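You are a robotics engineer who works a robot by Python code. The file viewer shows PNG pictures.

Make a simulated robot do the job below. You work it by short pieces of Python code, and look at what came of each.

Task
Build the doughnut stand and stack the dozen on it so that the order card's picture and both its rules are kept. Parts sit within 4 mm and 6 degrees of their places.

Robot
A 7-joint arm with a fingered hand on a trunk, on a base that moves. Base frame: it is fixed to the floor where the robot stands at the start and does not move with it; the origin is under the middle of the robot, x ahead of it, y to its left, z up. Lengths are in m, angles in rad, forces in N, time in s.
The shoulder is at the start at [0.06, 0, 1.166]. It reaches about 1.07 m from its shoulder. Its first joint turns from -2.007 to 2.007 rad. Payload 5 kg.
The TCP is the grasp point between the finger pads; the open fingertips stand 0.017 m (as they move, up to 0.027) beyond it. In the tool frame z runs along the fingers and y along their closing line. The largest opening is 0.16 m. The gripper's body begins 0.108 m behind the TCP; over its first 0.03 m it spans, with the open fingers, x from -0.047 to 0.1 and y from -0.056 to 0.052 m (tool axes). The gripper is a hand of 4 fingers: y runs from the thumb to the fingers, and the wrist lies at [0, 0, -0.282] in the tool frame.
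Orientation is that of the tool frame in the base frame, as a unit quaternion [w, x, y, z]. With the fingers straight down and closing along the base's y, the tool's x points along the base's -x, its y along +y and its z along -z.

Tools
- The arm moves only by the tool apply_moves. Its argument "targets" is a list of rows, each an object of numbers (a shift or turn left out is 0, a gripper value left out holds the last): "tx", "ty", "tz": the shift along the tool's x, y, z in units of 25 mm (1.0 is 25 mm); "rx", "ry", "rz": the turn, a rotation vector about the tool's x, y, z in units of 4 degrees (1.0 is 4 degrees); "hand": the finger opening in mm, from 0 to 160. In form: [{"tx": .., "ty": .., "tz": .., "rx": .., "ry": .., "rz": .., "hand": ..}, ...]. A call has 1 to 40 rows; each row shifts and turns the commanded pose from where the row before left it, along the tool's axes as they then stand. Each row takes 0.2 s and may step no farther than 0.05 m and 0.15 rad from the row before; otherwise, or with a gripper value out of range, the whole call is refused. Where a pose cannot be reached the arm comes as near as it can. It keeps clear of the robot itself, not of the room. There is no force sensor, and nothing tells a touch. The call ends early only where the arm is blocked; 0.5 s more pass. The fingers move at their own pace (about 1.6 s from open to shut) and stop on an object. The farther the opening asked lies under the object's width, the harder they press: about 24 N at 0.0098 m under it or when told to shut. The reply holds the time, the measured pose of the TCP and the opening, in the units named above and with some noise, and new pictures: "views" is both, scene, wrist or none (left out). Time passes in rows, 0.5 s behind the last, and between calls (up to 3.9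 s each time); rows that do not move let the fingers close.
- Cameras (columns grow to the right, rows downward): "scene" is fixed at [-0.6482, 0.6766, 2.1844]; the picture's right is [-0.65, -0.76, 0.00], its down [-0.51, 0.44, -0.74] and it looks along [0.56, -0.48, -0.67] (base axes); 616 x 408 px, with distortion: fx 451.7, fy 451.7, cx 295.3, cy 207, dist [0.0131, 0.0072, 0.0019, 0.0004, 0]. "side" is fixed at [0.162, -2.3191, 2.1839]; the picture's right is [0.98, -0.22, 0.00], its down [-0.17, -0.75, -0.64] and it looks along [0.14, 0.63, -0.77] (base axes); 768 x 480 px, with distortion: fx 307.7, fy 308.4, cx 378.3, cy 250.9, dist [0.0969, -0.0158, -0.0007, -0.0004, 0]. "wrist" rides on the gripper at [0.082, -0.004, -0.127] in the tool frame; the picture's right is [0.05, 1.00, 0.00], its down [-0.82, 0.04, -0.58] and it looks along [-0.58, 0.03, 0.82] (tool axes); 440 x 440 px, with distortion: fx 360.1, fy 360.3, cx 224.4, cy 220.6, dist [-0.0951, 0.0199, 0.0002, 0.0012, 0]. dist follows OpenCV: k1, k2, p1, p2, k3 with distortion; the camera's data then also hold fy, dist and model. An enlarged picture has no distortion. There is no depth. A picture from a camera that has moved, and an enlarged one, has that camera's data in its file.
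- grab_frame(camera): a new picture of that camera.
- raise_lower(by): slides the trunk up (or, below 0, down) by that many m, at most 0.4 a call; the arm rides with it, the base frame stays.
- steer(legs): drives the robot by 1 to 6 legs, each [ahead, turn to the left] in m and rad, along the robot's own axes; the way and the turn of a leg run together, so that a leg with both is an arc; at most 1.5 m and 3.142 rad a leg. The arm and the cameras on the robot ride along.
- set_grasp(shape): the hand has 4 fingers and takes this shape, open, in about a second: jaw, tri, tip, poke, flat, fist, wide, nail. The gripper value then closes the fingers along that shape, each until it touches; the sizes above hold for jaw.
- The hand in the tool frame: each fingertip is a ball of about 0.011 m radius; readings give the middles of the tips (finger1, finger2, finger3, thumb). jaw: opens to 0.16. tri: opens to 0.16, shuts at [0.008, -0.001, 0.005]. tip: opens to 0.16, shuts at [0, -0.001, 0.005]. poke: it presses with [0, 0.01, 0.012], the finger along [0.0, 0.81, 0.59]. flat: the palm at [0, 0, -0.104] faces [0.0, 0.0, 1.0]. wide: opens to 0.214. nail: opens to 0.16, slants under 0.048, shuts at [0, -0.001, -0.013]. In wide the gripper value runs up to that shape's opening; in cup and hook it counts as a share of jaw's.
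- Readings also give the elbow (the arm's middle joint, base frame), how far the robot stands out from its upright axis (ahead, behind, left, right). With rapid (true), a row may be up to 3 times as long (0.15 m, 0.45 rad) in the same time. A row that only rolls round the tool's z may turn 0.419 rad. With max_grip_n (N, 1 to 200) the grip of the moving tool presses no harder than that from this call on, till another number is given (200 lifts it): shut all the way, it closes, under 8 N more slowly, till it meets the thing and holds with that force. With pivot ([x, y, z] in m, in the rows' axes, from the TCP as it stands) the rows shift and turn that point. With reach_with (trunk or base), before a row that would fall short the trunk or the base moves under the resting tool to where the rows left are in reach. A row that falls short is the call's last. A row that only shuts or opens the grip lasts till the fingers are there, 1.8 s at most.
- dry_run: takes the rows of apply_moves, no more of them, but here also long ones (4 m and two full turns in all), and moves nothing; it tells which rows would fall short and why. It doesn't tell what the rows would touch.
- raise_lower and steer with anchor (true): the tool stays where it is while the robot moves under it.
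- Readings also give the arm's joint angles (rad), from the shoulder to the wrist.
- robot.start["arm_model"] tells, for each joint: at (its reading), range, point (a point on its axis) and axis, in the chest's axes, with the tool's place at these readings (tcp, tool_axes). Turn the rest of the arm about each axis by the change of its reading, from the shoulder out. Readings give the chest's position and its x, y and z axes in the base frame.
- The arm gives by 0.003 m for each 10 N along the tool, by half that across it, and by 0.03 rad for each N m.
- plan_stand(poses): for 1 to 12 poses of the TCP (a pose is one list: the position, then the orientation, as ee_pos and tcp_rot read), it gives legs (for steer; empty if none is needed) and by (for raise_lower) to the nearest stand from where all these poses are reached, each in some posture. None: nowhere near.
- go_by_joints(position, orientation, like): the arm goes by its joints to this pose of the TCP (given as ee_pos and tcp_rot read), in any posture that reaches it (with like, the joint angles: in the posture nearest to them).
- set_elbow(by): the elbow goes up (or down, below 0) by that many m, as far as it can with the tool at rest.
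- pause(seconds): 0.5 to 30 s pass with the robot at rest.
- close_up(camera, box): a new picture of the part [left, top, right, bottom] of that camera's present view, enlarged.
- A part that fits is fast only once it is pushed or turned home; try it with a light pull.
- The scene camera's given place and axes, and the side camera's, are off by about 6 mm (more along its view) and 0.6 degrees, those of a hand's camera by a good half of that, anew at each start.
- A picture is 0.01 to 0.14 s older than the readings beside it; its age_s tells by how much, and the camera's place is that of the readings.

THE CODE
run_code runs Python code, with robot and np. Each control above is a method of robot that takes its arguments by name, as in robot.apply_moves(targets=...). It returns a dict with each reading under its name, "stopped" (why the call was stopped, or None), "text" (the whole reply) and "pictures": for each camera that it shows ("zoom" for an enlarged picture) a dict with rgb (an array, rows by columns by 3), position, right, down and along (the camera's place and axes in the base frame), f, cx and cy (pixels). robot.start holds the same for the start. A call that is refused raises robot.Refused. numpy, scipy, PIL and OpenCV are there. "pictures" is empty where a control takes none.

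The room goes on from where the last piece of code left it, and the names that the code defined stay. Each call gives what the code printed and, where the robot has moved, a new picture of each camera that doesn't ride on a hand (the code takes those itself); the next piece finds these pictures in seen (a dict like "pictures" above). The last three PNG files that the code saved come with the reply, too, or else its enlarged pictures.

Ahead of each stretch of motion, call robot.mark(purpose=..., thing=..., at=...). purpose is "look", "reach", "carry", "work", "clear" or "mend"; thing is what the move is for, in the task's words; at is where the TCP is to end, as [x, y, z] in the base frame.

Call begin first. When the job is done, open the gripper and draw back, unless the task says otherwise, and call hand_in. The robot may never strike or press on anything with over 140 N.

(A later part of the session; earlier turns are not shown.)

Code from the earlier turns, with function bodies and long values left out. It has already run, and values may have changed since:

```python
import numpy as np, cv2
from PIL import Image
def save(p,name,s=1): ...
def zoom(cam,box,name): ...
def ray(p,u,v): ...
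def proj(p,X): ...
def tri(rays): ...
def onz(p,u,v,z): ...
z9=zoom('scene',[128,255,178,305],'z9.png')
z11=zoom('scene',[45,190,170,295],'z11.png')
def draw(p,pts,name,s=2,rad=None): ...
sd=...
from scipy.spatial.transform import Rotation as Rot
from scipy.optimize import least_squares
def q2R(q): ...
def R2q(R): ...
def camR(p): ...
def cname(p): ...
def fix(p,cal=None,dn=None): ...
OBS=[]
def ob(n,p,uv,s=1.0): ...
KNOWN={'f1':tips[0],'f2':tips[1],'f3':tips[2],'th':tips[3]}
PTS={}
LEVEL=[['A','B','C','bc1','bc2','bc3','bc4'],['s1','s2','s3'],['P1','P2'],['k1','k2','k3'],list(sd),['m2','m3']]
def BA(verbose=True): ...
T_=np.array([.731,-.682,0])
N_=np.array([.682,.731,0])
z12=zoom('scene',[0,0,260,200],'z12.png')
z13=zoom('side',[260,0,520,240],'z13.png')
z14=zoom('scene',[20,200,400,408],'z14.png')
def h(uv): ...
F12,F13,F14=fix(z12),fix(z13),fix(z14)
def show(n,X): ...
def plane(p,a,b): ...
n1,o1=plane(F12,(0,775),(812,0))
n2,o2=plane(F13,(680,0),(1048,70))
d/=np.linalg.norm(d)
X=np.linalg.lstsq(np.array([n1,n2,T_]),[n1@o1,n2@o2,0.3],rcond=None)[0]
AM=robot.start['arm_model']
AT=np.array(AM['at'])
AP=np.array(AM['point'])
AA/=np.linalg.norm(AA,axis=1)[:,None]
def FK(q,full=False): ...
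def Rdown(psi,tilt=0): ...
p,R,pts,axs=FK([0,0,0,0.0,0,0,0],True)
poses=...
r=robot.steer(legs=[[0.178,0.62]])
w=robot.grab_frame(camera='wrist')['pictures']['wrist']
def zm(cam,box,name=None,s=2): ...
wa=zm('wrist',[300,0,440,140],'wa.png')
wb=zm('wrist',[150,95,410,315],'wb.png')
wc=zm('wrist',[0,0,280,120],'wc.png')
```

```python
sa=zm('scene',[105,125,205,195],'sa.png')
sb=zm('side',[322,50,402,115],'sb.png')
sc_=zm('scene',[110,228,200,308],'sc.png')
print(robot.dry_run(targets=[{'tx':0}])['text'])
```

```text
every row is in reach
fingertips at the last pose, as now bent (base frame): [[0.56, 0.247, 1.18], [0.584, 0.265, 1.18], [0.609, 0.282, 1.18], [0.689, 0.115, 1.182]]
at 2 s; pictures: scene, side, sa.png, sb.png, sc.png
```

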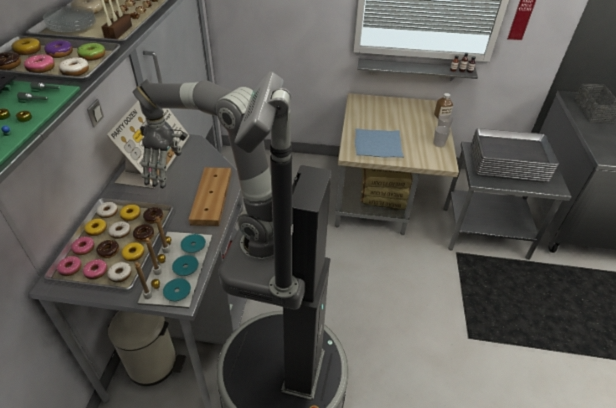

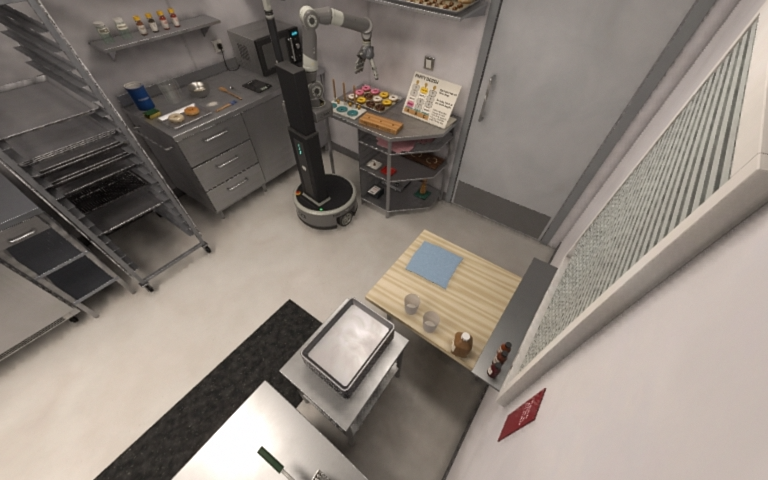

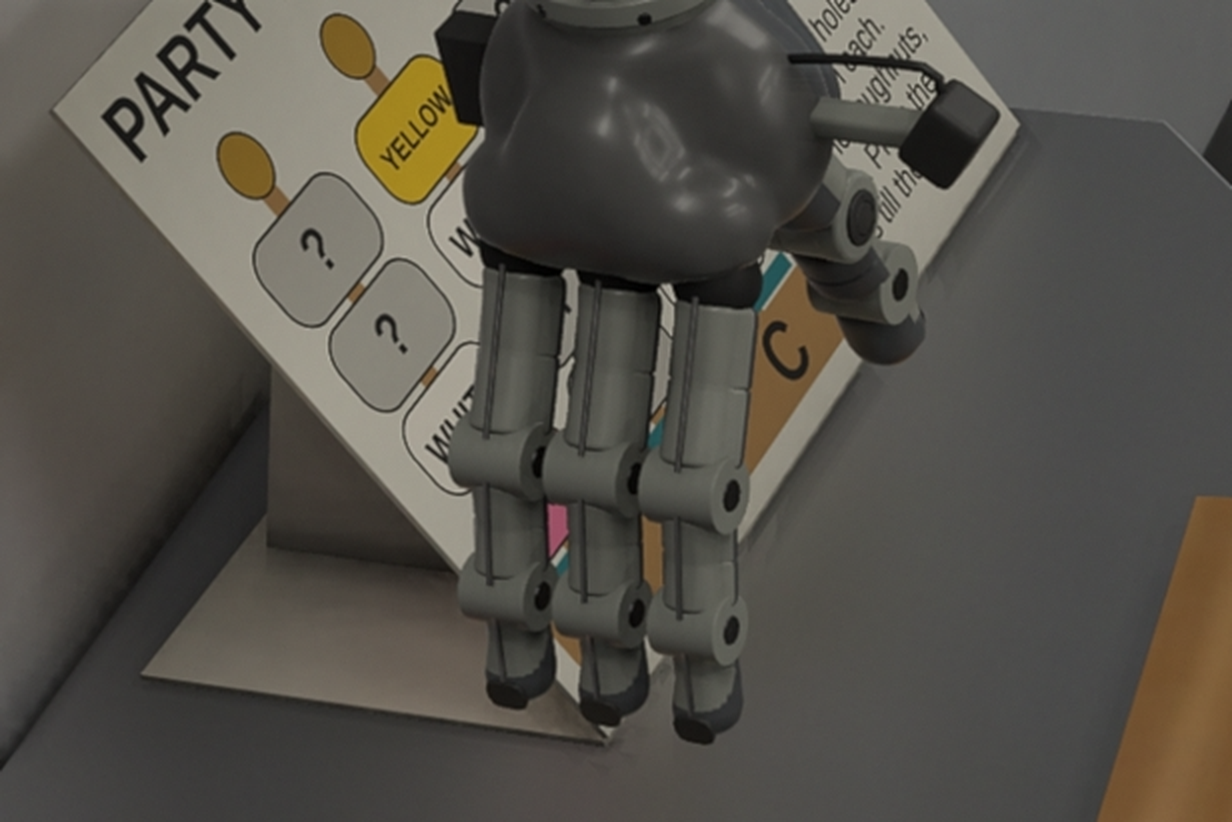

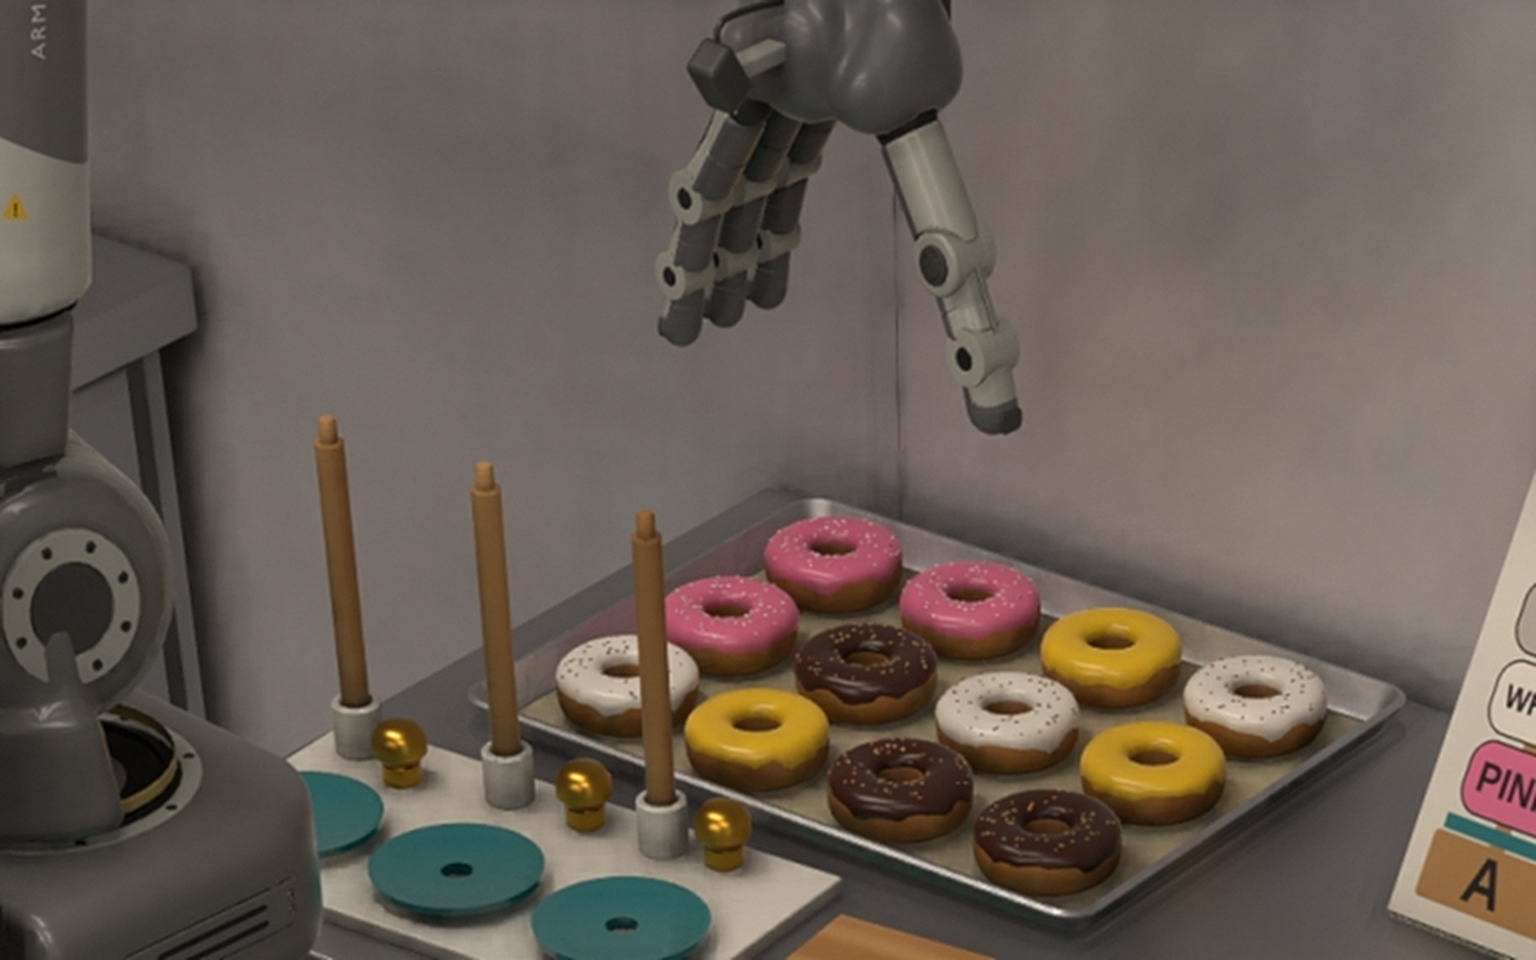

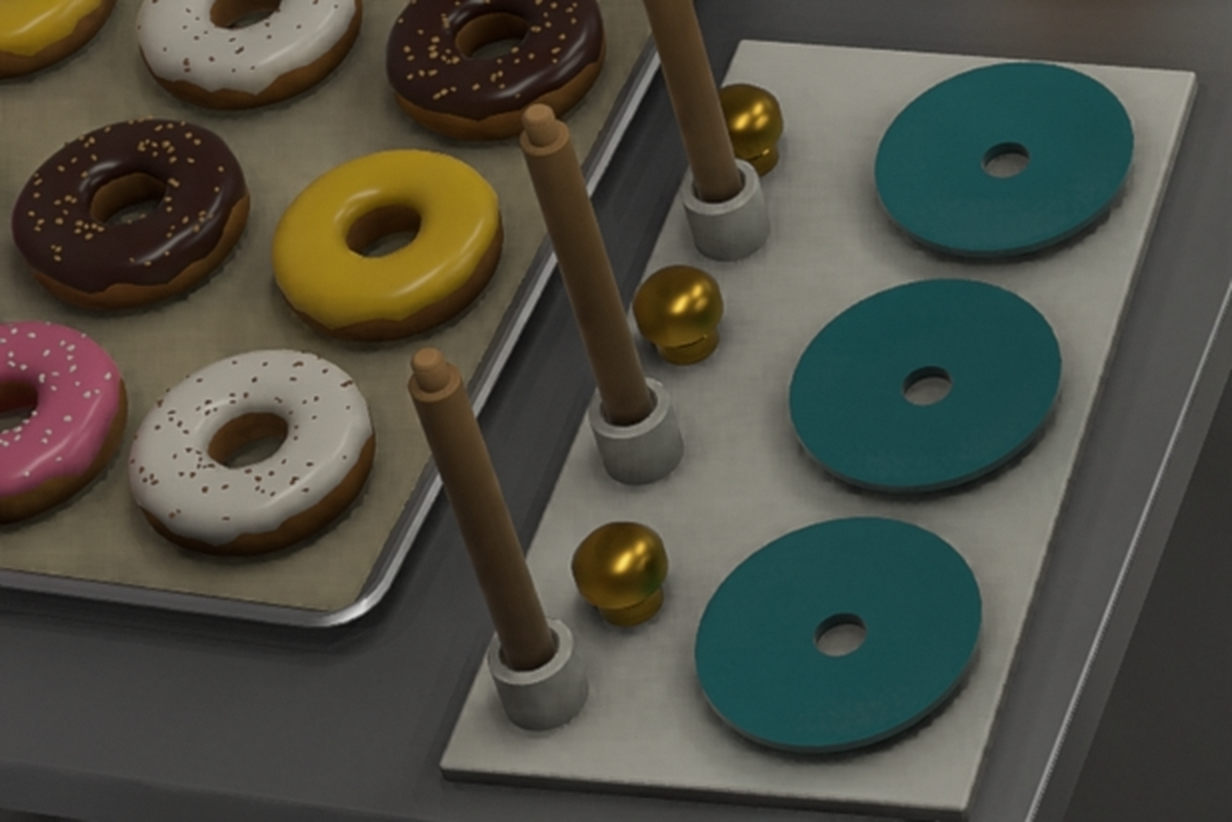

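```python
from scipy.ndimage import map_coordinates, gaussian_filter
def edges(p,uv,nrm,k=4,sig=0.8,pol=0,ch=None):
    im=p['rgb'].astype(float)
    im=np.stack([gaussian_filter(im[...,c],sig) for c in range(3)],-1)
    s=np.arange(-k,k+.01,0.25); out=[];st=[]
    H,W=im.shape[:2]
    for a,n in zip(uv,nrm):
        P=a[None]+s[:,None]*n[None]
        if P.min()<1 or P[:,0].max()>W-2 or P[:,1].max()>H-2: out.append(a); st.append(0); continue
        v=np.stack([map_coordinates(im[...,c],[P[:,1],P[:,0]],order=1) for c in range(3)],-1)
        g=(v[4:]-v[:-4]); ss=s[2:-2]
        if ch is not None: m=g@np.array(ch); m=m*pol if pol else np.abs(m)
        else: m=np.linalg.norm(g,axis=1) if pol==0 else pol*g.sum(1)/1.7
        i=int(np.argmax(m))
        if i==0 or i==len(m)-1: out.append(a); st.append(0); continue
        den=m[i-1]-2*m[i]+m[i+1]; d=0.5*(m[i-1]-m[i+1])/den if den<0 else 0
        out.append(a+n*(ss[i]+0.25*d)); st.append(m[i])
    return np.array(out),np.array(st)
def basis(ax):
    ax=np.array(ax,float); ax/=np.linalg.norm(ax); e1=np.array([1.,0,0])-ax*ax[0]; e1/=np.linalg.norm(e1); return e1,np.cross(ax,e1),ax
def circ(c,r,ax=(0,0,1),a=None):
    if a is None: a=np.linspace(0,2*np.pi,72,endpoint=False)
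    e1,e2,_=basis(ax); return np.array(c)+r*(np.cos(a)[:,None]*e1+np.sin(a)[:,None]*e2)
def backplane(p,uv,c,ax):
    d=p['along']+np.outer((uv[:,0]-p['cx'])/p['f'],p['right'])+np.outer((uv[:,1]-p['cy'])/p['f'],p['down'])
    t=((np.array(c)-p['position'])@ax)/(d@ax); return p['position']+d*t[:,None]
def fitcircle(p,c,r,ax=(0,0,1),ks=(6,3,2),arc=None,pol=0,fixr=False,thr=3,ch=None):
    c=np.array(c,float); e1,e2,ax=basis(ax)
    a=np.linspace(0,2*np.pi,90,endpoint=False) if arc is None else np.concatenate([np.radians(np.arange(x,y,3.)) for x,y in arc])
    for k in ks:
        uv=proj(p,circ(c,r,ax,a)); t=proj(p,circ(c,r,ax,a+.01))-uv; n=np.stack([t[:,1],-t[:,0]],1); n/=np.linalg.norm(n,axis=1)[:,None]
        n*=np.sign(((uv-proj(p,c))*n).sum(1))[:,None]
        e,st=edges(p,uv,n,k,pol=pol,ch=ch); ok=st>thr
        X=backplane(p,e[ok],c,ax); xy=np.stack([(X-c)@e1,(X-c)@e2],1)
        px=((c-p['position'])@p['along'])/p['f']
        so=least_squares(lambda x:(np.linalg.norm(xy-x[:2],axis=1)-(r if fixr else x[2]))/px,[0,0,r],loss='cauchy',f_scale=0.4,x_scale=1e-3)
        c=c+so.x[0]*e1+so.x[1]*e2
        if not fixr: r=so.x[2]
    return c,r,e[ok],float(np.median(np.abs(so.fun)))
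def overlay(p,curves=(),pts=(),name=None,s=2,crop=None):
    im=cv2.resize(p['rgb'],None,fx=s,fy=s,interpolation=cv2.INTER_CUBIC).copy()
    for C in curves:
        uv=((proj(p,C)+.5)*s-.5); cv2.polylines(im,[np.round(uv*16).astype(np.int32)],False,(0,255,0),1,cv2.LINE_AA,4)
    for e in pts:
        for u,v in (np.array(e).reshape(-1,2)+.5)*s-.5: cv2.circle(im,(int(round(u)),int(round(v))),1,(255,0,0),-1)
    if crop is not None:
        u,v=((proj(p,crop[0])+.5)*s).astype(int); w=crop[1]; im=cv2.copyMakeBorder(im,w,w,w,w,cv2.BORDER_CONSTANT)[max(v,0):max(v,0)+2*w,max(u,0):max(u,0)+2*w]
    if name: Image.fromarray(im).save(name)
    return im
def zat(cam,X,half,name=None,s=2,pw=None):
    # zoom around a 3D point; half = half width in pixels of the plain picture
    if cam=='wrist':
        p=pw or robot.grab_frame(camera='wrist')['pictures']['wrist']; K=p
    else: p=robot.start['pictures'][cam]
    q=fix(p); d=camR(q).T@(np.array(X)-q['position'])
    uv=cv2.projectPoints(d.reshape(1,3),np.zeros(3),np.zeros(3),np.array([[p['f'],0,p['cx']],[0,p['fy'],p['cy']],[0,0,1]]),np.array(p['dist']))[0].ravel()
    H,W=p['rgb'].shape[:2]; hy=half*H/W
    u=np.clip(uv[0],half,W-half); v=np.clip(uv[1],hy,H-hy)
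    return zm(cam,[u-half,v-hy,u+half,v+hy],name,s)
OBS[:]=[o for o in OBS if o[0] not in sd and o[0] not in ('P1','P2')]
for k in sd: PTS.pop(k,None) if False else None
LEVEL[:]=[['A','B','C','bc1','bc2','bc3','bc4'],['s1','s2','s3'],['P1','P2','P3'],['k1','k2','k3'],['m1','m2','m3','m4']]
for n,p,uv,s in [('P3',wa,(792,655),1.5),('P1',sc_,(427,357),1),('P2',sc_,(538,113),1),('P3',z11,(1003,217),1),('P1',sb,(327,418),1),('P2',sb,(484,464),1),('P3',sb,(645,513),1),
  ('k3',wa,(168,449),3),('k2',wa,(671,357),3),('bc1',wc,(685,132),1),('A',wc,(126,27),1),('m4',wb,(397,55),1),('m4',sc_,(740,41),1),('m4',sb,(841,877),1),('m3',sc_,(1196,72),1),('m2',sc_,(966,806),1),('m1',sc_,(442,767),1),('m1',z9,(368,785),1.5),
  ('cardBL',wc,(320,680),1.5),('cardBL',sa,(609,738),1.5),('cardBL',sb,(1389,910),1.5)]:
    ob(n,p,h(uv),s)
PTS['m1']=onz(fix(sc_),*h((442,767)),0.891)
tips2=np.array([[0.56, 0.247, 1.18], [0.584, 0.265, 1.18], [0.609, 0.282, 1.18], [0.689, 0.115, 1.182]])
KNOWN.update({'f1b':tips2[0],'thb':tips2[3],'f3b':tips2[2]})
ob('f1b',sb,h((680,323)),2.5);ob('thb',sb,h((994,409)),2.5);ob('f1b',sa,h((710,703)),2.5);ob('f3b',sa,h((522,668)),2.5);ob('thb',sa,h((888,328)),2.5)
BA()
ims=[]
for cam,half in [('scene',30),('side',30)]:
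    p=zat(cam,PTS['B'],half); q=fix(p)
    for n in 'ABC':
        c,rr,e,res=fitcircle(q,PTS[n],0.0085,pol=1); print(cam,n,c,rr,res)
        ims.append(overlay(q,[],[e],s=4,crop=(c,120)))
        OBS[:]=[o for o in OBS if not(o[0]==n and cname(o[1])==cam)]; ob(n,p,proj(q,c),0.5)
Image.fromarray(np.vstack([np.hstack(ims[:3]),np.hstack(ims[3:])])).save('a.png')
BA()
```

```text
cost 401.5203004824113 {'scene': array([-0.0017, -0.0008, -0.0031, -0.006 , -0.0013, -0.0084]), 'side': array([ 0.0035,  0.0009, -0.0029, -0.0056,  0.0003, -0.0006]), 'wrist': array([ 0.0004,  0.0007, -0.004 , -0.0053, -0.0073,  0.0115])}
A [0.6201 0.0744 0.9173] t,n [0.4025 0.4773]
B [ 0.7001 -0.      0.9175] t,n [0.5118 0.4775]
C [ 0.7809 -0.0744  0.9175] t,n [0.6216 0.4782]
P1 [0.3963 0.4517 1.0698] t,n [-0.0184  0.6005]
P2 [0.4699 0.3769 1.0697] t,n [0.0865 0.596 ]
P3 [0.5425 0.3018 1.0696] t,n [0.1907 0.5906]
bc1 [0.6127 0.1607 0.9174] t,n [0.3383 0.5353]
bc2 [0.5352 0.0719 0.9175] t,n [0.3422 0.4175]
bc3 [ 0.7837 -0.1583  0.9174] t,n [0.6809 0.4187]
bc4 [ 0.8649 -0.0704  0.9174] t,n [0.6802 0.5384]
cardBL [0.9164 0.1603 0.8862] t,n [0.5605 0.7422]
k1 [0.4141 0.4115 0.9131] t,n [0.0221 0.5833]
k2 [0.5067 0.3403 0.9132] t,n [0.1383 0.5943]
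k3 [0.572  0.2786 0.9138] t,n [0.2281 0.5938]
m1 [0.3949 0.4919 0.8912] t,n [-0.0468  0.6289]
m2 [0.2684 0.3658 0.8911] t,n [-0.0533  0.4504]
m3 [0.5061 0.1247 0.8909] t,n [0.2849 0.4363]
m4 [0.6317 0.2509 0.8915] t,n [0.2907 0.6142]
s1 [0.3506 0.3651 0.8998] t,n [0.0073 0.506 ]
s2 [0.4274 0.2867 0.8997] t,n [0.1169 0.501 ]
s3 [0.5058 0.2076 0.8995] t,n [0.2282 0.4967]
[('A', 'side', array([ 1.9, -0. ])), ('bc1', 'side', array([-2.1, -0.8])), ('A', 'wrist', array([158. , -32.3])), ('cardBL', 'wrist', array([-0.6,  1.9]))]
[[ 0.0004  0.0001  0.0002  0.0002 -0.0016  0.0002]
 [-0.0003 -0.0003 -0.     -0.0004  0.0001 -0.0031]]
scene A [0.6192 0.075  0.9173] 0.008354857726401854 0.12279661236193049
scene B [0.7002 0.0004 0.9175] 0.008370470611420565 0.17492693547803
scene C [ 0.7813 -0.0742  0.9175] 0.008357424792236948 0.2030193957091976
side A [0.6185 0.075  0.9173] 0.008278526189872385 0.213785524636049
side B [0.6994 0.0001 0.9175] 0.008303007178452325 0.20084343397207283
side C [ 0.7803 -0.0745  0.9175] 0.008303556689023417 0.21222625077956
cost 404.6222188884873 {'scene': array([-0.0015, -0.0011, -0.0025, -0.0062, -0.0014, -0.0082]), 'side': array([ 0.0038,  0.0007, -0.0032, -0.0056,  0.0008, -0.0015]), 'wrist': array([ 0.0002,  0.0007, -0.0048, -0.0057, -0.0068,  0.0106])}
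A [0.6193 0.075  0.9174] t,n [0.4015 0.4772]
B [0.7    0.0005 0.9175] t,n [0.5114 0.4778]
C [ 0.781  -0.074   0.9176] t,n [0.6214 0.4785]
P1 [0.3965 0.4516 1.0697] t,n [-0.0182  0.6005]
P2 [0.47   0.3767 1.0697] t,n [0.0866 0.5959]
P3 [0.5424 0.3018 1.0697] t,n [0.1907 0.5905]
bc1 [0.6129 0.1605 0.9175] t,n [0.3385 0.5353]
bc2 [0.5347 0.0722 0.9175] t,n [0.3416 0.4175]
bc3 [ 0.7838 -0.1581  0.9175] t,n [0.6808 0.419 ]
bc4 [ 0.865  -0.07    0.9175] t,n [0.6801 0.5388]
cardBL [0.9166 0.1603 0.8864] t,n [0.5607 0.7423]
k1 [0.4143 0.4114 0.913 ] t,n [0.0223 0.5833]
k2 [0.5067 0.3402 0.9132] t,n [0.1384 0.5942]
k3 [0.5721 0.2785 0.9138] t,n [0.2283 0.5938]
m1 [0.3952 0.4917 0.8911] t,n [-0.0465  0.629 ]
m2 [0.2686 0.3657 0.8909] t,n [-0.053   0.4505]
m3 [0.5063 0.1246 0.8908] t,n [0.2851 0.4364]
m4 [0.6319 0.2508 0.8915] t,n [0.2909 0.6143]
s1 [0.3509 0.365  0.8996] t,n [0.0075 0.5061]
s2 [0.4276 0.2866 0.8996] t,n [0.1172 0.5011]
s3 [0.5061 0.2076 0.8994] t,n [0.2284 0.4969]
[('bc1', 'side', array([-2.2, -0.7])), ('A', 'wrist', array([160.3, -32.9]))]
[[ 0.0002  0.0001  0.0002  0.0002 -0.0014  0.0004]
 [-0.0001 -0.0002 -0.0001 -0.0003 -0.0001 -0.0034]]
at 2 s; pictures: a.png
```

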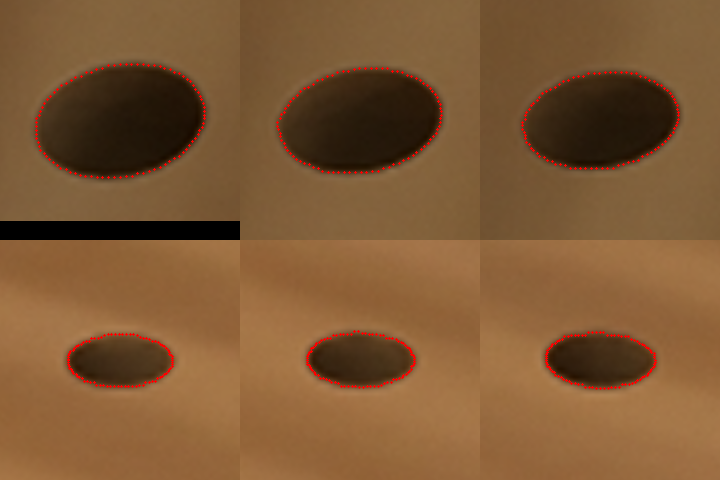

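```python
OBS[:]=[o for o in OBS if not(o[0]=='A' and o[1] is wc)]; ob('B',wc,h((126,27)),1)
dn,shots=BA()
def cyl_edges(p,b,t,r,fr):
    # silhouette points of a cylinder from b to t
    ax=(t-b)/np.linalg.norm(t-b); out=[];nr=[];sg=[]
    for f in fr:
        c=b+(t-b)*f; v=c-p['position']; v=v-ax*(v@ax); D=np.linalg.norm(v); v/=D; s=np.cross(ax,v)
        for k in (-1,1):
            X=c+r*(k*s*np.sqrt(1-(r/D)**2)-v*r/D); a=proj(p,X); tt=proj(p,X+ax*1e-3)-a; n=np.array([tt[1],-tt[0]]); n/=np.linalg.norm(n); n*=np.sign((a-proj(p,c))@n)
            out.append(a);nr.append(n);sg.append(k)
    return np.array(out),np.array(nr),np.array(sg)
def rays(p,uv):
    d=p['along']+np.outer((uv[:,0]-p['cx'])/p['f'],p['right'])+np.outer((uv[:,1]-p['cy'])/p['f'],p['down']); return d/np.linalg.norm(d,axis=1)[:,None]
def fitcyl(views,b,t,r,ks=(8,4,2),fixr=False,thr=4,prior=0.01):
    b=np.array(b,float);t=np.array(t,float);b0=b.copy();t0=t.copy()
    for k in ks:
        E=[]
        for p,fr in views:
            uv,n,sg=cyl_edges(p,b,t,r,fr); e,st=edges(p,uv,n,k); ok=st>thr; E.append((p,e[ok],sg[ok]))
        def f(x):
            bb=np.r_[x[:2],b[2]];tt=np.r_[x[2:4],t[2]];ax=(tt-bb)/np.linalg.norm(tt-bb);o=[]
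            for p,e,sg in E:
                d=rays(p,e); c=np.cross(ax,d); c/=np.linalg.norm(c,axis=1)[:,None]
                px=((bb-p['position'])@p['along'])/p['f']
                o+=list(((c@(p['position']-bb))*sg-(r if fixr else x[4]))/max(px,0.0002))
            return np.array(o+list((x[:4]-np.r_[b0[:2],t0[:2]])/prior))
        so=least_squares(f,np.r_[b[:2],t[:2],r],loss='cauchy',f_scale=0.5,x_scale=1e-3)
        b[:2]=so.x[:2];t[:2]=so.x[2:4]
        if not fixr: r=so.x[4]
    return b,t,r,E,float(np.median(np.abs(so.fun)))
ps=zat('scene',PTS['P2']-[0,0,0.07],62); pd=zat('side',PTS['P2']-[0,0,0.07],32)
qs,qd=fix(ps),fix(pd); Es=[];Ed=[];POST={}
for n in ['P1','P2','P3']:
    t=PTS[n]-[0,0,0.018]; b=t.copy(); b[2]=0.93
    b,t,rr,E,res=fitcyl([(qs,np.linspace(0,1,30)),(qd,np.linspace(0,1,30))],b,t,0.007,ks=(4,2,2)); print(n,b,t,rr,res); Es.append(E[0][1]);Ed.append(E[1][1]);POST[n]=(b,t)
overlay(qs,[],Es,'a.png');overlay(qd,[],Ed,'b.png')
qa=fix(wa,dn=dn[1]); b,t=POST['P3']
print(fitcyl([(qa,np.linspace(0,1,30))],b,t,0.007,prior=0.0003)[:3])
overlay(qa,[circ(np.r_[t[:2],1.0697],0.0045),circ(np.r_[t[:2],1.0577],0.007),circ(np.r_[b[:2],0.916],0.0085),circ(np.r_[b[:2],0.916],0.0125)],[],'c.png')
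```

```text
cost 15.916663097885255 {'scene': array([ 0.0001, -0.0016, -0.003 , -0.0067, -0.0023, -0.008 ]), 'side': array([ 0.0019, -0.0006, -0.003 , -0.0061,  0.0014, -0.0014]), 'wrist': array([-0.0018,  0.0033, -0.0056, -0.003 , -0.0034,  0.0043])}
A [0.619  0.0753 0.9172] t,n [0.4011 0.4772]
B [0.7    0.0008 0.9173] t,n [0.5111 0.478 ]
C [ 0.7809 -0.0737  0.9174] t,n [0.6211 0.4787]
P1 [0.3966 0.4517 1.0693] t,n [-0.0181  0.6006]
P2 [0.4701 0.3768 1.0694] t,n [0.0867 0.5961]
P3 [0.5432 0.3019 1.0691] t,n [0.1912 0.5912]
bc1 [0.6152 0.1596 0.9172] t,n [0.3408 0.5363]
bc2 [0.5343 0.0722 0.9173] t,n [0.3413 0.4171]
bc3 [ 0.7842 -0.1577  0.9173] t,n [0.6808 0.4195]
bc4 [ 0.865  -0.0692  0.9173] t,n [0.6795 0.5393]
cardBL [0.9175 0.161  0.8864] t,n [0.5609 0.7434]
k1 [0.4145 0.4116 0.9124] t,n [0.0223 0.5836]
k2 [0.5069 0.3399 0.9125] t,n [0.1388 0.5942]
k3 [0.573  0.2783 0.9131] t,n [0.229  0.5942]
m1 [0.3954 0.492  0.8905] t,n [-0.0465  0.6293]
m2 [0.2687 0.3658 0.8904] t,n [-0.0531  0.4507]
m3 [0.5064 0.1248 0.8903] t,n [0.285  0.4366]
m4 [0.6331 0.2507 0.8907] t,n [0.2918 0.615 ]
s1 [0.3509 0.3652 0.8992] t,n [0.0075 0.5063]
s2 [0.4277 0.2868 0.8991] t,n [0.1171 0.5013]
s3 [0.5061 0.2078 0.899 ] t,n [0.2283 0.4971]
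[]
[[ 0.0002  0.0001  0.0001  0.0007 -0.0003 -0.0004]
 [ 0.0002 -0.0003  0.0002 -0.0004 -0.0008 -0.001 ]]
P1 [0.3964 0.4523 0.93  ] [0.3963 0.4519 1.0513] 0.007864590737330568 0.15923524031159403
P2 [0.4703 0.3767 0.93  ] [0.47   0.3773 1.0514] 0.007809464884467942 0.22387216536806598
P3 [0.544 0.302 0.93 ] [0.5439 0.3024 1.0511] 0.007852609849056846 0.20815344821709852
(array([0.544, 0.302, 0.93 ]), array([0.5434, 0.3024, 1.0511]), np.float64(0.007927851451078752))
at 2 s; pictures: a.png, b.png, c.png
```

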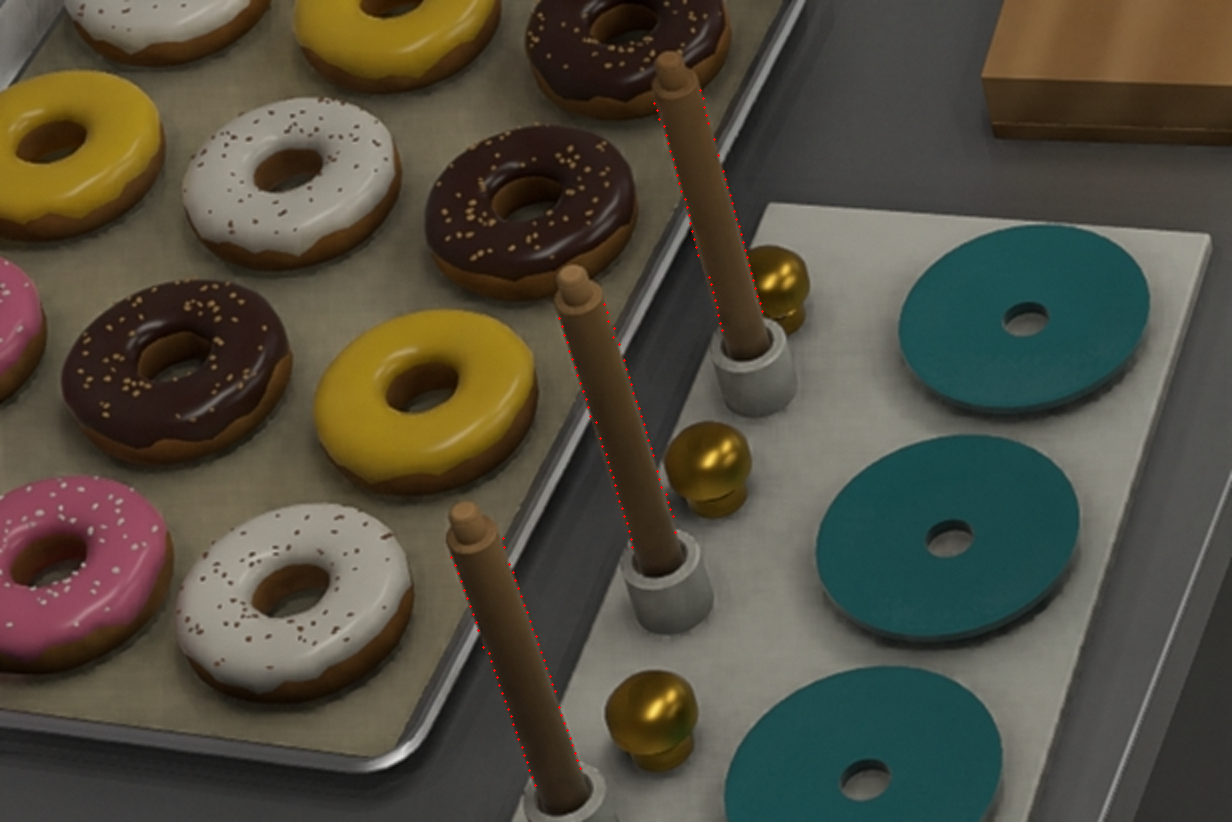

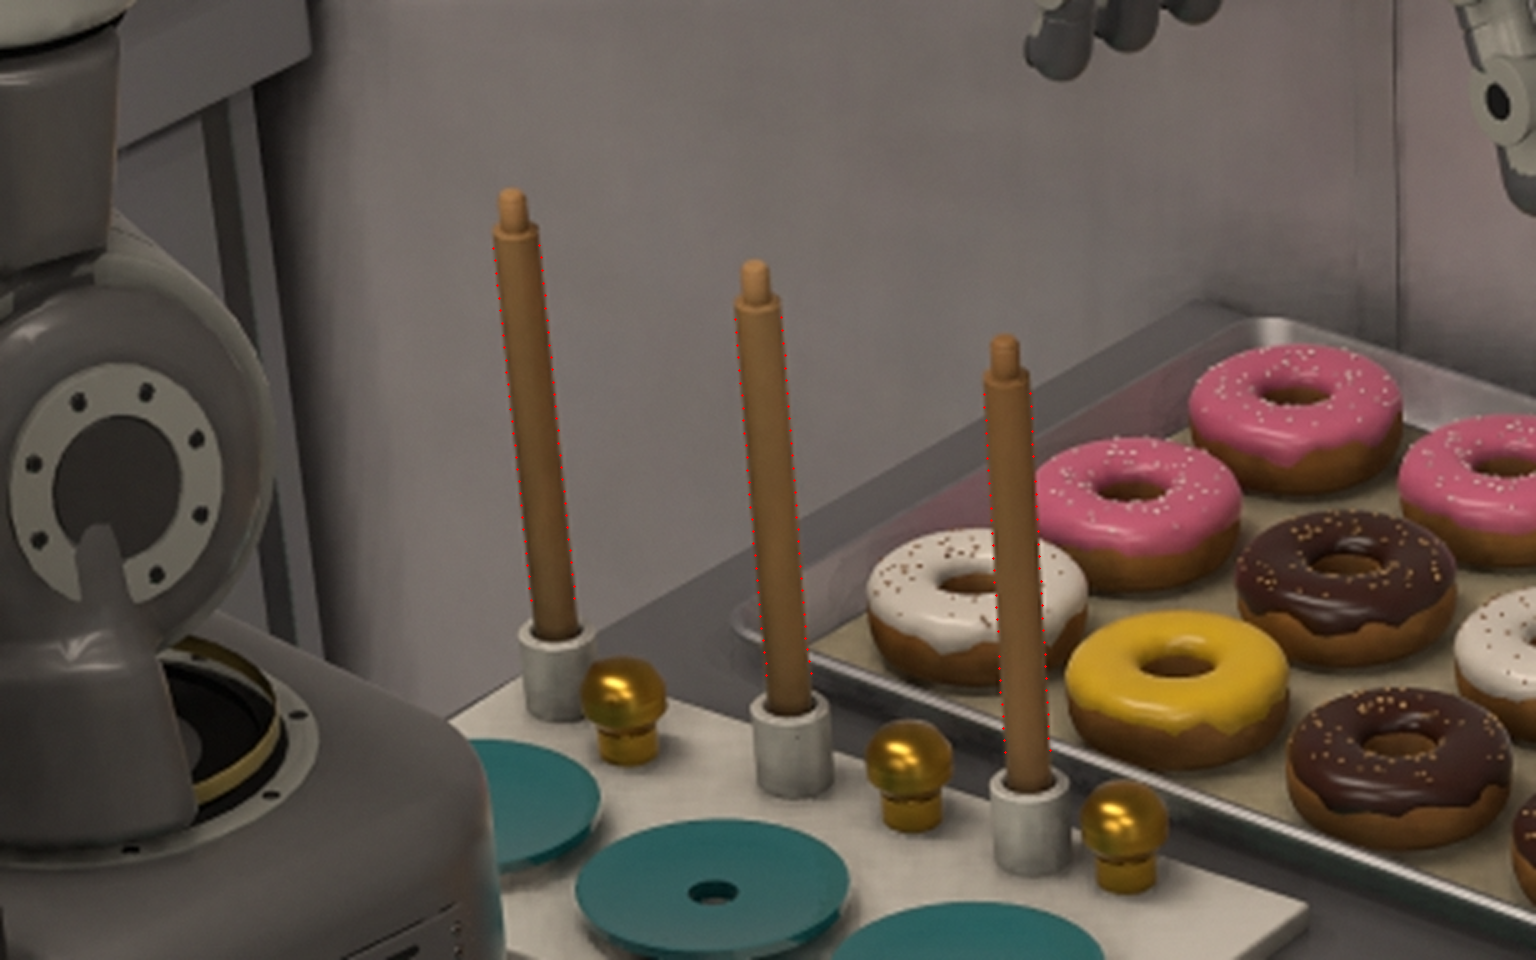

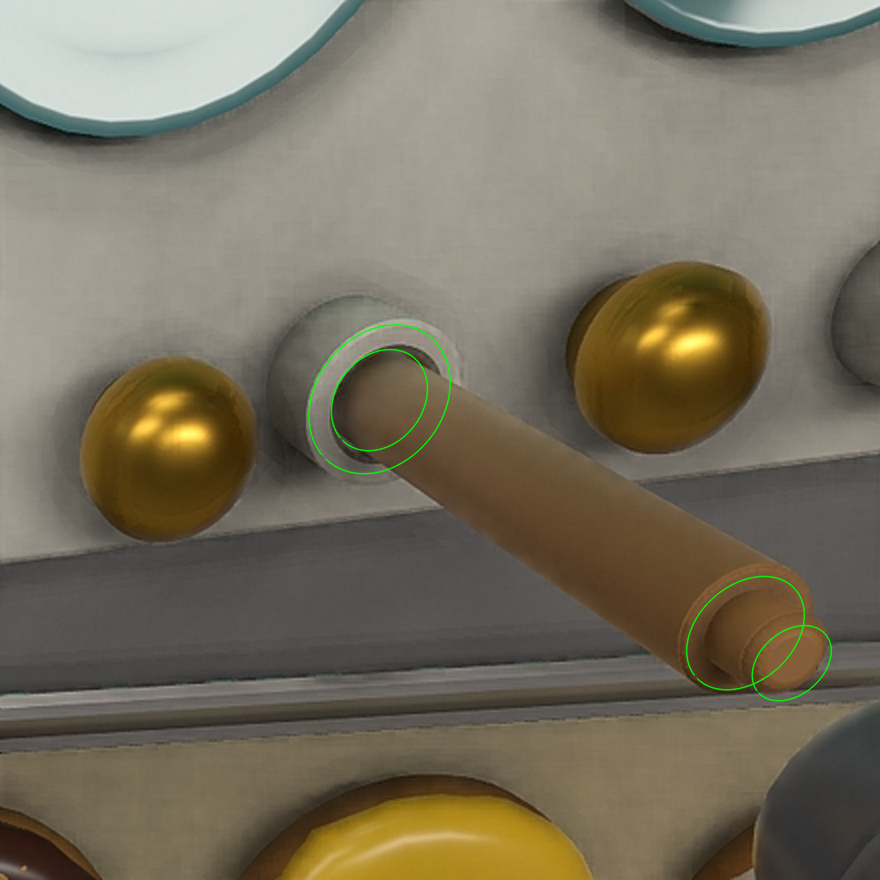

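```python
from scipy.spatial.transform import Slerp
class S: pass
S.p=np.array([0.6366,0.1913,1.186]); S.R=Rdown(np.degrees(0.61)); S.h=160.; S.psi=np.degrees(0.61); S.last=r; S.log=[]
def W(p,psi=None,hand=None,v=0.22,b=0.0,R=None): return dict(p=np.array(p,float),psi=psi,hand=hand,v=v,b=b,R=R)
def plan(wps,acc=0.6,om=0.70):
    P=[S.p];PSI=[S.psi];H=[S.h];TL=[Rot.from_matrix(S.R@Rdown(S.psi).T).as_rotvec()]
    for w in wps:
        P.append(w['p']);PSI.append(PSI[-1] if w['psi'] is None else w['psi']);H.append(H[-1] if w['hand'] is None else w['hand'])
        TL.append(TL[-1] if w['R'] is None else np.array(w['R'],float))   # small lean, a rotation vector in base axes
    X=np.c_[np.array(P),np.radians(PSI),np.array(TL),H]; n=len(wps); pts=[X[0]];vs=[wps[0]['v']]
    L=np.linalg.norm(np.diff(X[:,:3],axis=0),axis=1)+1e-9
    cur=X[0]
    for i in range(1,n+1):
        w=wps[i-1]; b=w['b'] if i<n else 0
        a=X[i]+(X[i-1]-X[i])*min(b/L[i-1],0.5) if b else X[i]
        for f in np.linspace(0,1,61)[1:]: pts.append(cur+(a-cur)*f);vs.append(w['v'])
        cur=a
        if b:
            c=X[i]+(X[i+1]-X[i])*min(b/L[i],0.5)
            for f in np.linspace(0,1,41)[1:]: pts.append((1-f)**2*a+2*f*(1-f)*X[i]+f*f*c); vs.append(w['v']*(1-f)+wps[i]['v']*f)
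            cur=c
    pts=np.array(pts);vs=np.array(vs);d=np.diff(pts,axis=0)
    ds=np.maximum(np.linalg.norm(d[:,:3],axis=1),(np.abs(d[:,3])+np.linalg.norm(d[:,4:7],axis=1))/om*0.235)+1e-9
    v=np.minimum(vs,0.235); v[0]=v[-1]=0.004
    for i in range(1,len(v)): v[i]=min(v[i],np.sqrt(v[i-1]**2+2*acc*ds[i-1]))
    for i in range(len(v)-2,-1,-1): v[i]=min(v[i],np.sqrt(v[i+1]**2+2*acc*ds[i]))
    t=np.r_[0,np.cumsum(2*ds/(v[1:]+v[:-1]))]; N=max(1,int(np.ceil(t[-1]/0.2)))
    Y=np.stack([np.interp(np.linspace(0,t[-1],N+1)[1:],t,pts[:,k]) for k in range(8)],1)
    rows=[];p,R,hh=S.p,S.R,S.h;st=[]
    for y in Y:
        R2=Rot.from_rotvec(y[4:7]).as_matrix()@Rdown(np.degrees(y[3])); dt=R.T@(y[:3]-p)/0.025; dr=np.degrees(Rot.from_matrix(R.T@R2).as_rotvec())/4
        row=dict(zip(['tx','ty','tz','rx','ry','rz'],[round(float(x),5) for x in np.r_[dt,dr]]))
        if abs(y[7]-hh)>=3.2 or (y is Y[-1]) or (abs(y[7]-Y[-1][7])<1e-6 and abs(y[7]-hh)>1e-6):
            if abs(y[7]-Y[-1][7])<3.2: y[7]=Y[-1][7]
            row['hand']=round(float(y[7]),2);hh=y[7]
        rows.append(row);p,R=y[:3],R2;st.append((p.copy(),R,np.degrees(y[3]),hh))
    return rows,st
def report(r,st=None):
    e=np.array(r['ee_pos'])-S.p; er=np.degrees(Rot.from_matrix(q2R(r['tcp_rot'])@S.R.T).as_rotvec())
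    print('t',r['time_s'],'stopped',r['stopped'],'cmd',S.p,round(S.psi,1),'err mm',np.round(e*1e3,1),'deg',np.round(er,2),'grip',r['grip_width'],'q',r['joint angles'],'trunk',r['trunk travel left (down, up)'][1])
    S.log.append((S.p.copy(),S.R.copy(),r))
def send(rows,st,**kw):
    for i in range(0,len(rows),40):
        r=robot.apply_moves(targets=rows[i:i+40],**kw); S.last=r
        S.p,S.R,S.psi,S.h=st[min(i+40,len(rows))-1]; report(r)
        if r['stopped']: print(r['text']); raise RuntimeError('stopped')
    return r
def move(wps,dry=False,acc=0.6,extra=(),**kw):
    rows,st=plan(wps,acc)
    for hnd in extra: rows.append({'hand':float(hnd)}); st.append(st[-1][:3]+(hnd,))
    d=robot.dry_run(targets=rows[:40])
    if dry or 'every row is in reach' not in d['text']:
        print(len(rows),'rows',d['text'])
        if dry: return rows,st
        raise RuntimeError('not in reach')
    return send(rows,st,**kw)
def grip(hnd,n=1,**kw):
    r=robot.apply_moves(targets=[{'hand':float(hnd)}]*n,**kw); S.h=hnd; S.last=r; report(r); print('tips',r['fingertips']); return r
g3=np.array([0.5438,0.3022,0.989])
wps=[W([g3[0],g3[1],1.135],0,50,b=0.025),W([g3[0],g3[1],1.10],v=0.12)]
rows,st=move(wps,dry=True); print(rows)
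robot.mark(purpose='reach',thing='post for hole C',at=list(g3))
r=robot.set_grasp(shape='tip'); print(r['text'])
move(wps); print(S.last['fingertips'])
w=robot.grab_frame(camera='wrist')['pictures']['wrist']; save(w,'w.png',2)
s1=zat('side',S.p,40,'a.png'); s2=zat('scene',S.p,75,'b.png')
```

```text
8 rows every row is in reach
fingertips at the last pose, as now bent (base frame): [[0.513, 0.392, 1.094], [0.543, 0.392, 1.094], [0.573, 0.392, 1.094], [0.543, 0.21, 1.096]]
[{'tx': 0.02563, 'ty': 0.29463, 'tz': 0.1043, 'rx': 0.0, 'ry': 0.0, 'rz': 0.44675, 'hand': 154.38}, {'tx': 0.09903, 'ty': 0.83559, 'tz': 0.29676, 'rx': 0.0, 'ry': 0.0, 'rz': 1.27108, 'hand': 138.37}, {'tx': 0.22935, 'ty': 1.09374, 'tz': 0.39413, 'rx': 0.0, 'ry': 0.0, 'rz': 1.68814, 'hand': 117.12}, {'tx': 0.35641, 'ty': 1.05933, 'tz': 0.39419, 'rx': 0.0, 'ry': 0.0, 'rz': 1.68836, 'hand': 95.87}, {'tx': 0.47851, 'ty': 1.01006, 'tz': 0.39419, 'rx': 0.0, 'ry': 0.0, 'rz': 1.68836, 'hand': 74.61}, {'tx': 0.55232, 'ty': 0.88038, 'tz': 0.52807, 'rx': 0.0, 'ry': 0.0, 'rz': 1.56995, 'hand': 54.85}, {'tx': 0.15824, 'ty': 0.19977, 'tz': 0.91134, 'rx': 0.0, 'ry': 0.0, 'rz': 0.38497, 'hand': 50.0}, {'tx': 0.0, 'ty': 0.0, 'tz': 0.41702, 'rx': 0.0, 'ry': 0.0, 'rz': 0.0}]
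time_s: 3.2
ee_pos: [0.6366, 0.1914, 1.1863]
tcp_rot: [0.0, -0.301, 0.954, 0.0]
grip_width: 0.1602
shape: tip
fingertips: [[0.0302, 0.1218, -0.0129], [0.0, 0.09, 0.0055], [-0.0302, 0.1221, -0.0131], [0.0002, -0.0933, 0.004]]
joint angles: [0.272, 0.023, -0.096, 1.862, -0.429, 1.491, -2.372]
elbow: [0.2609, 0.0948, 1.5512]
trunk travel left (down, up): [-0.775, 0.215]
robot x, y, heading: [0.1643, 0.0518, 0.61]
stands out: [0.533, 0.302, 0.345, 0.345]
chest position: [0.1656, 0.0519, 1.1668]
chest axes: [[0.8196, 0.573, 0.0], [-0.573, 0.8196, 0.0], [0.0, 0.0, 1.0]]
t 5.3 stopped None cmd [0.5438 0.3022 1.1   ] 0.0 err mm [-1.  -0.6 -1.5] deg [0.11 0.11 0.  ] grip 0.0803 q [0.108, -0.002, 0.077, 2.128, -0.325, 1.197, -1.321] trunk 0.215
[[0.0302, 0.1234, -0.0142], [-0.0003, 0.043, 0.0076], [-0.0303, 0.123, -0.0135], [0.0004, -0.0577, 0.0041]]
at 6 s; pictures: scene, side, w.png, a.png, b.png
```

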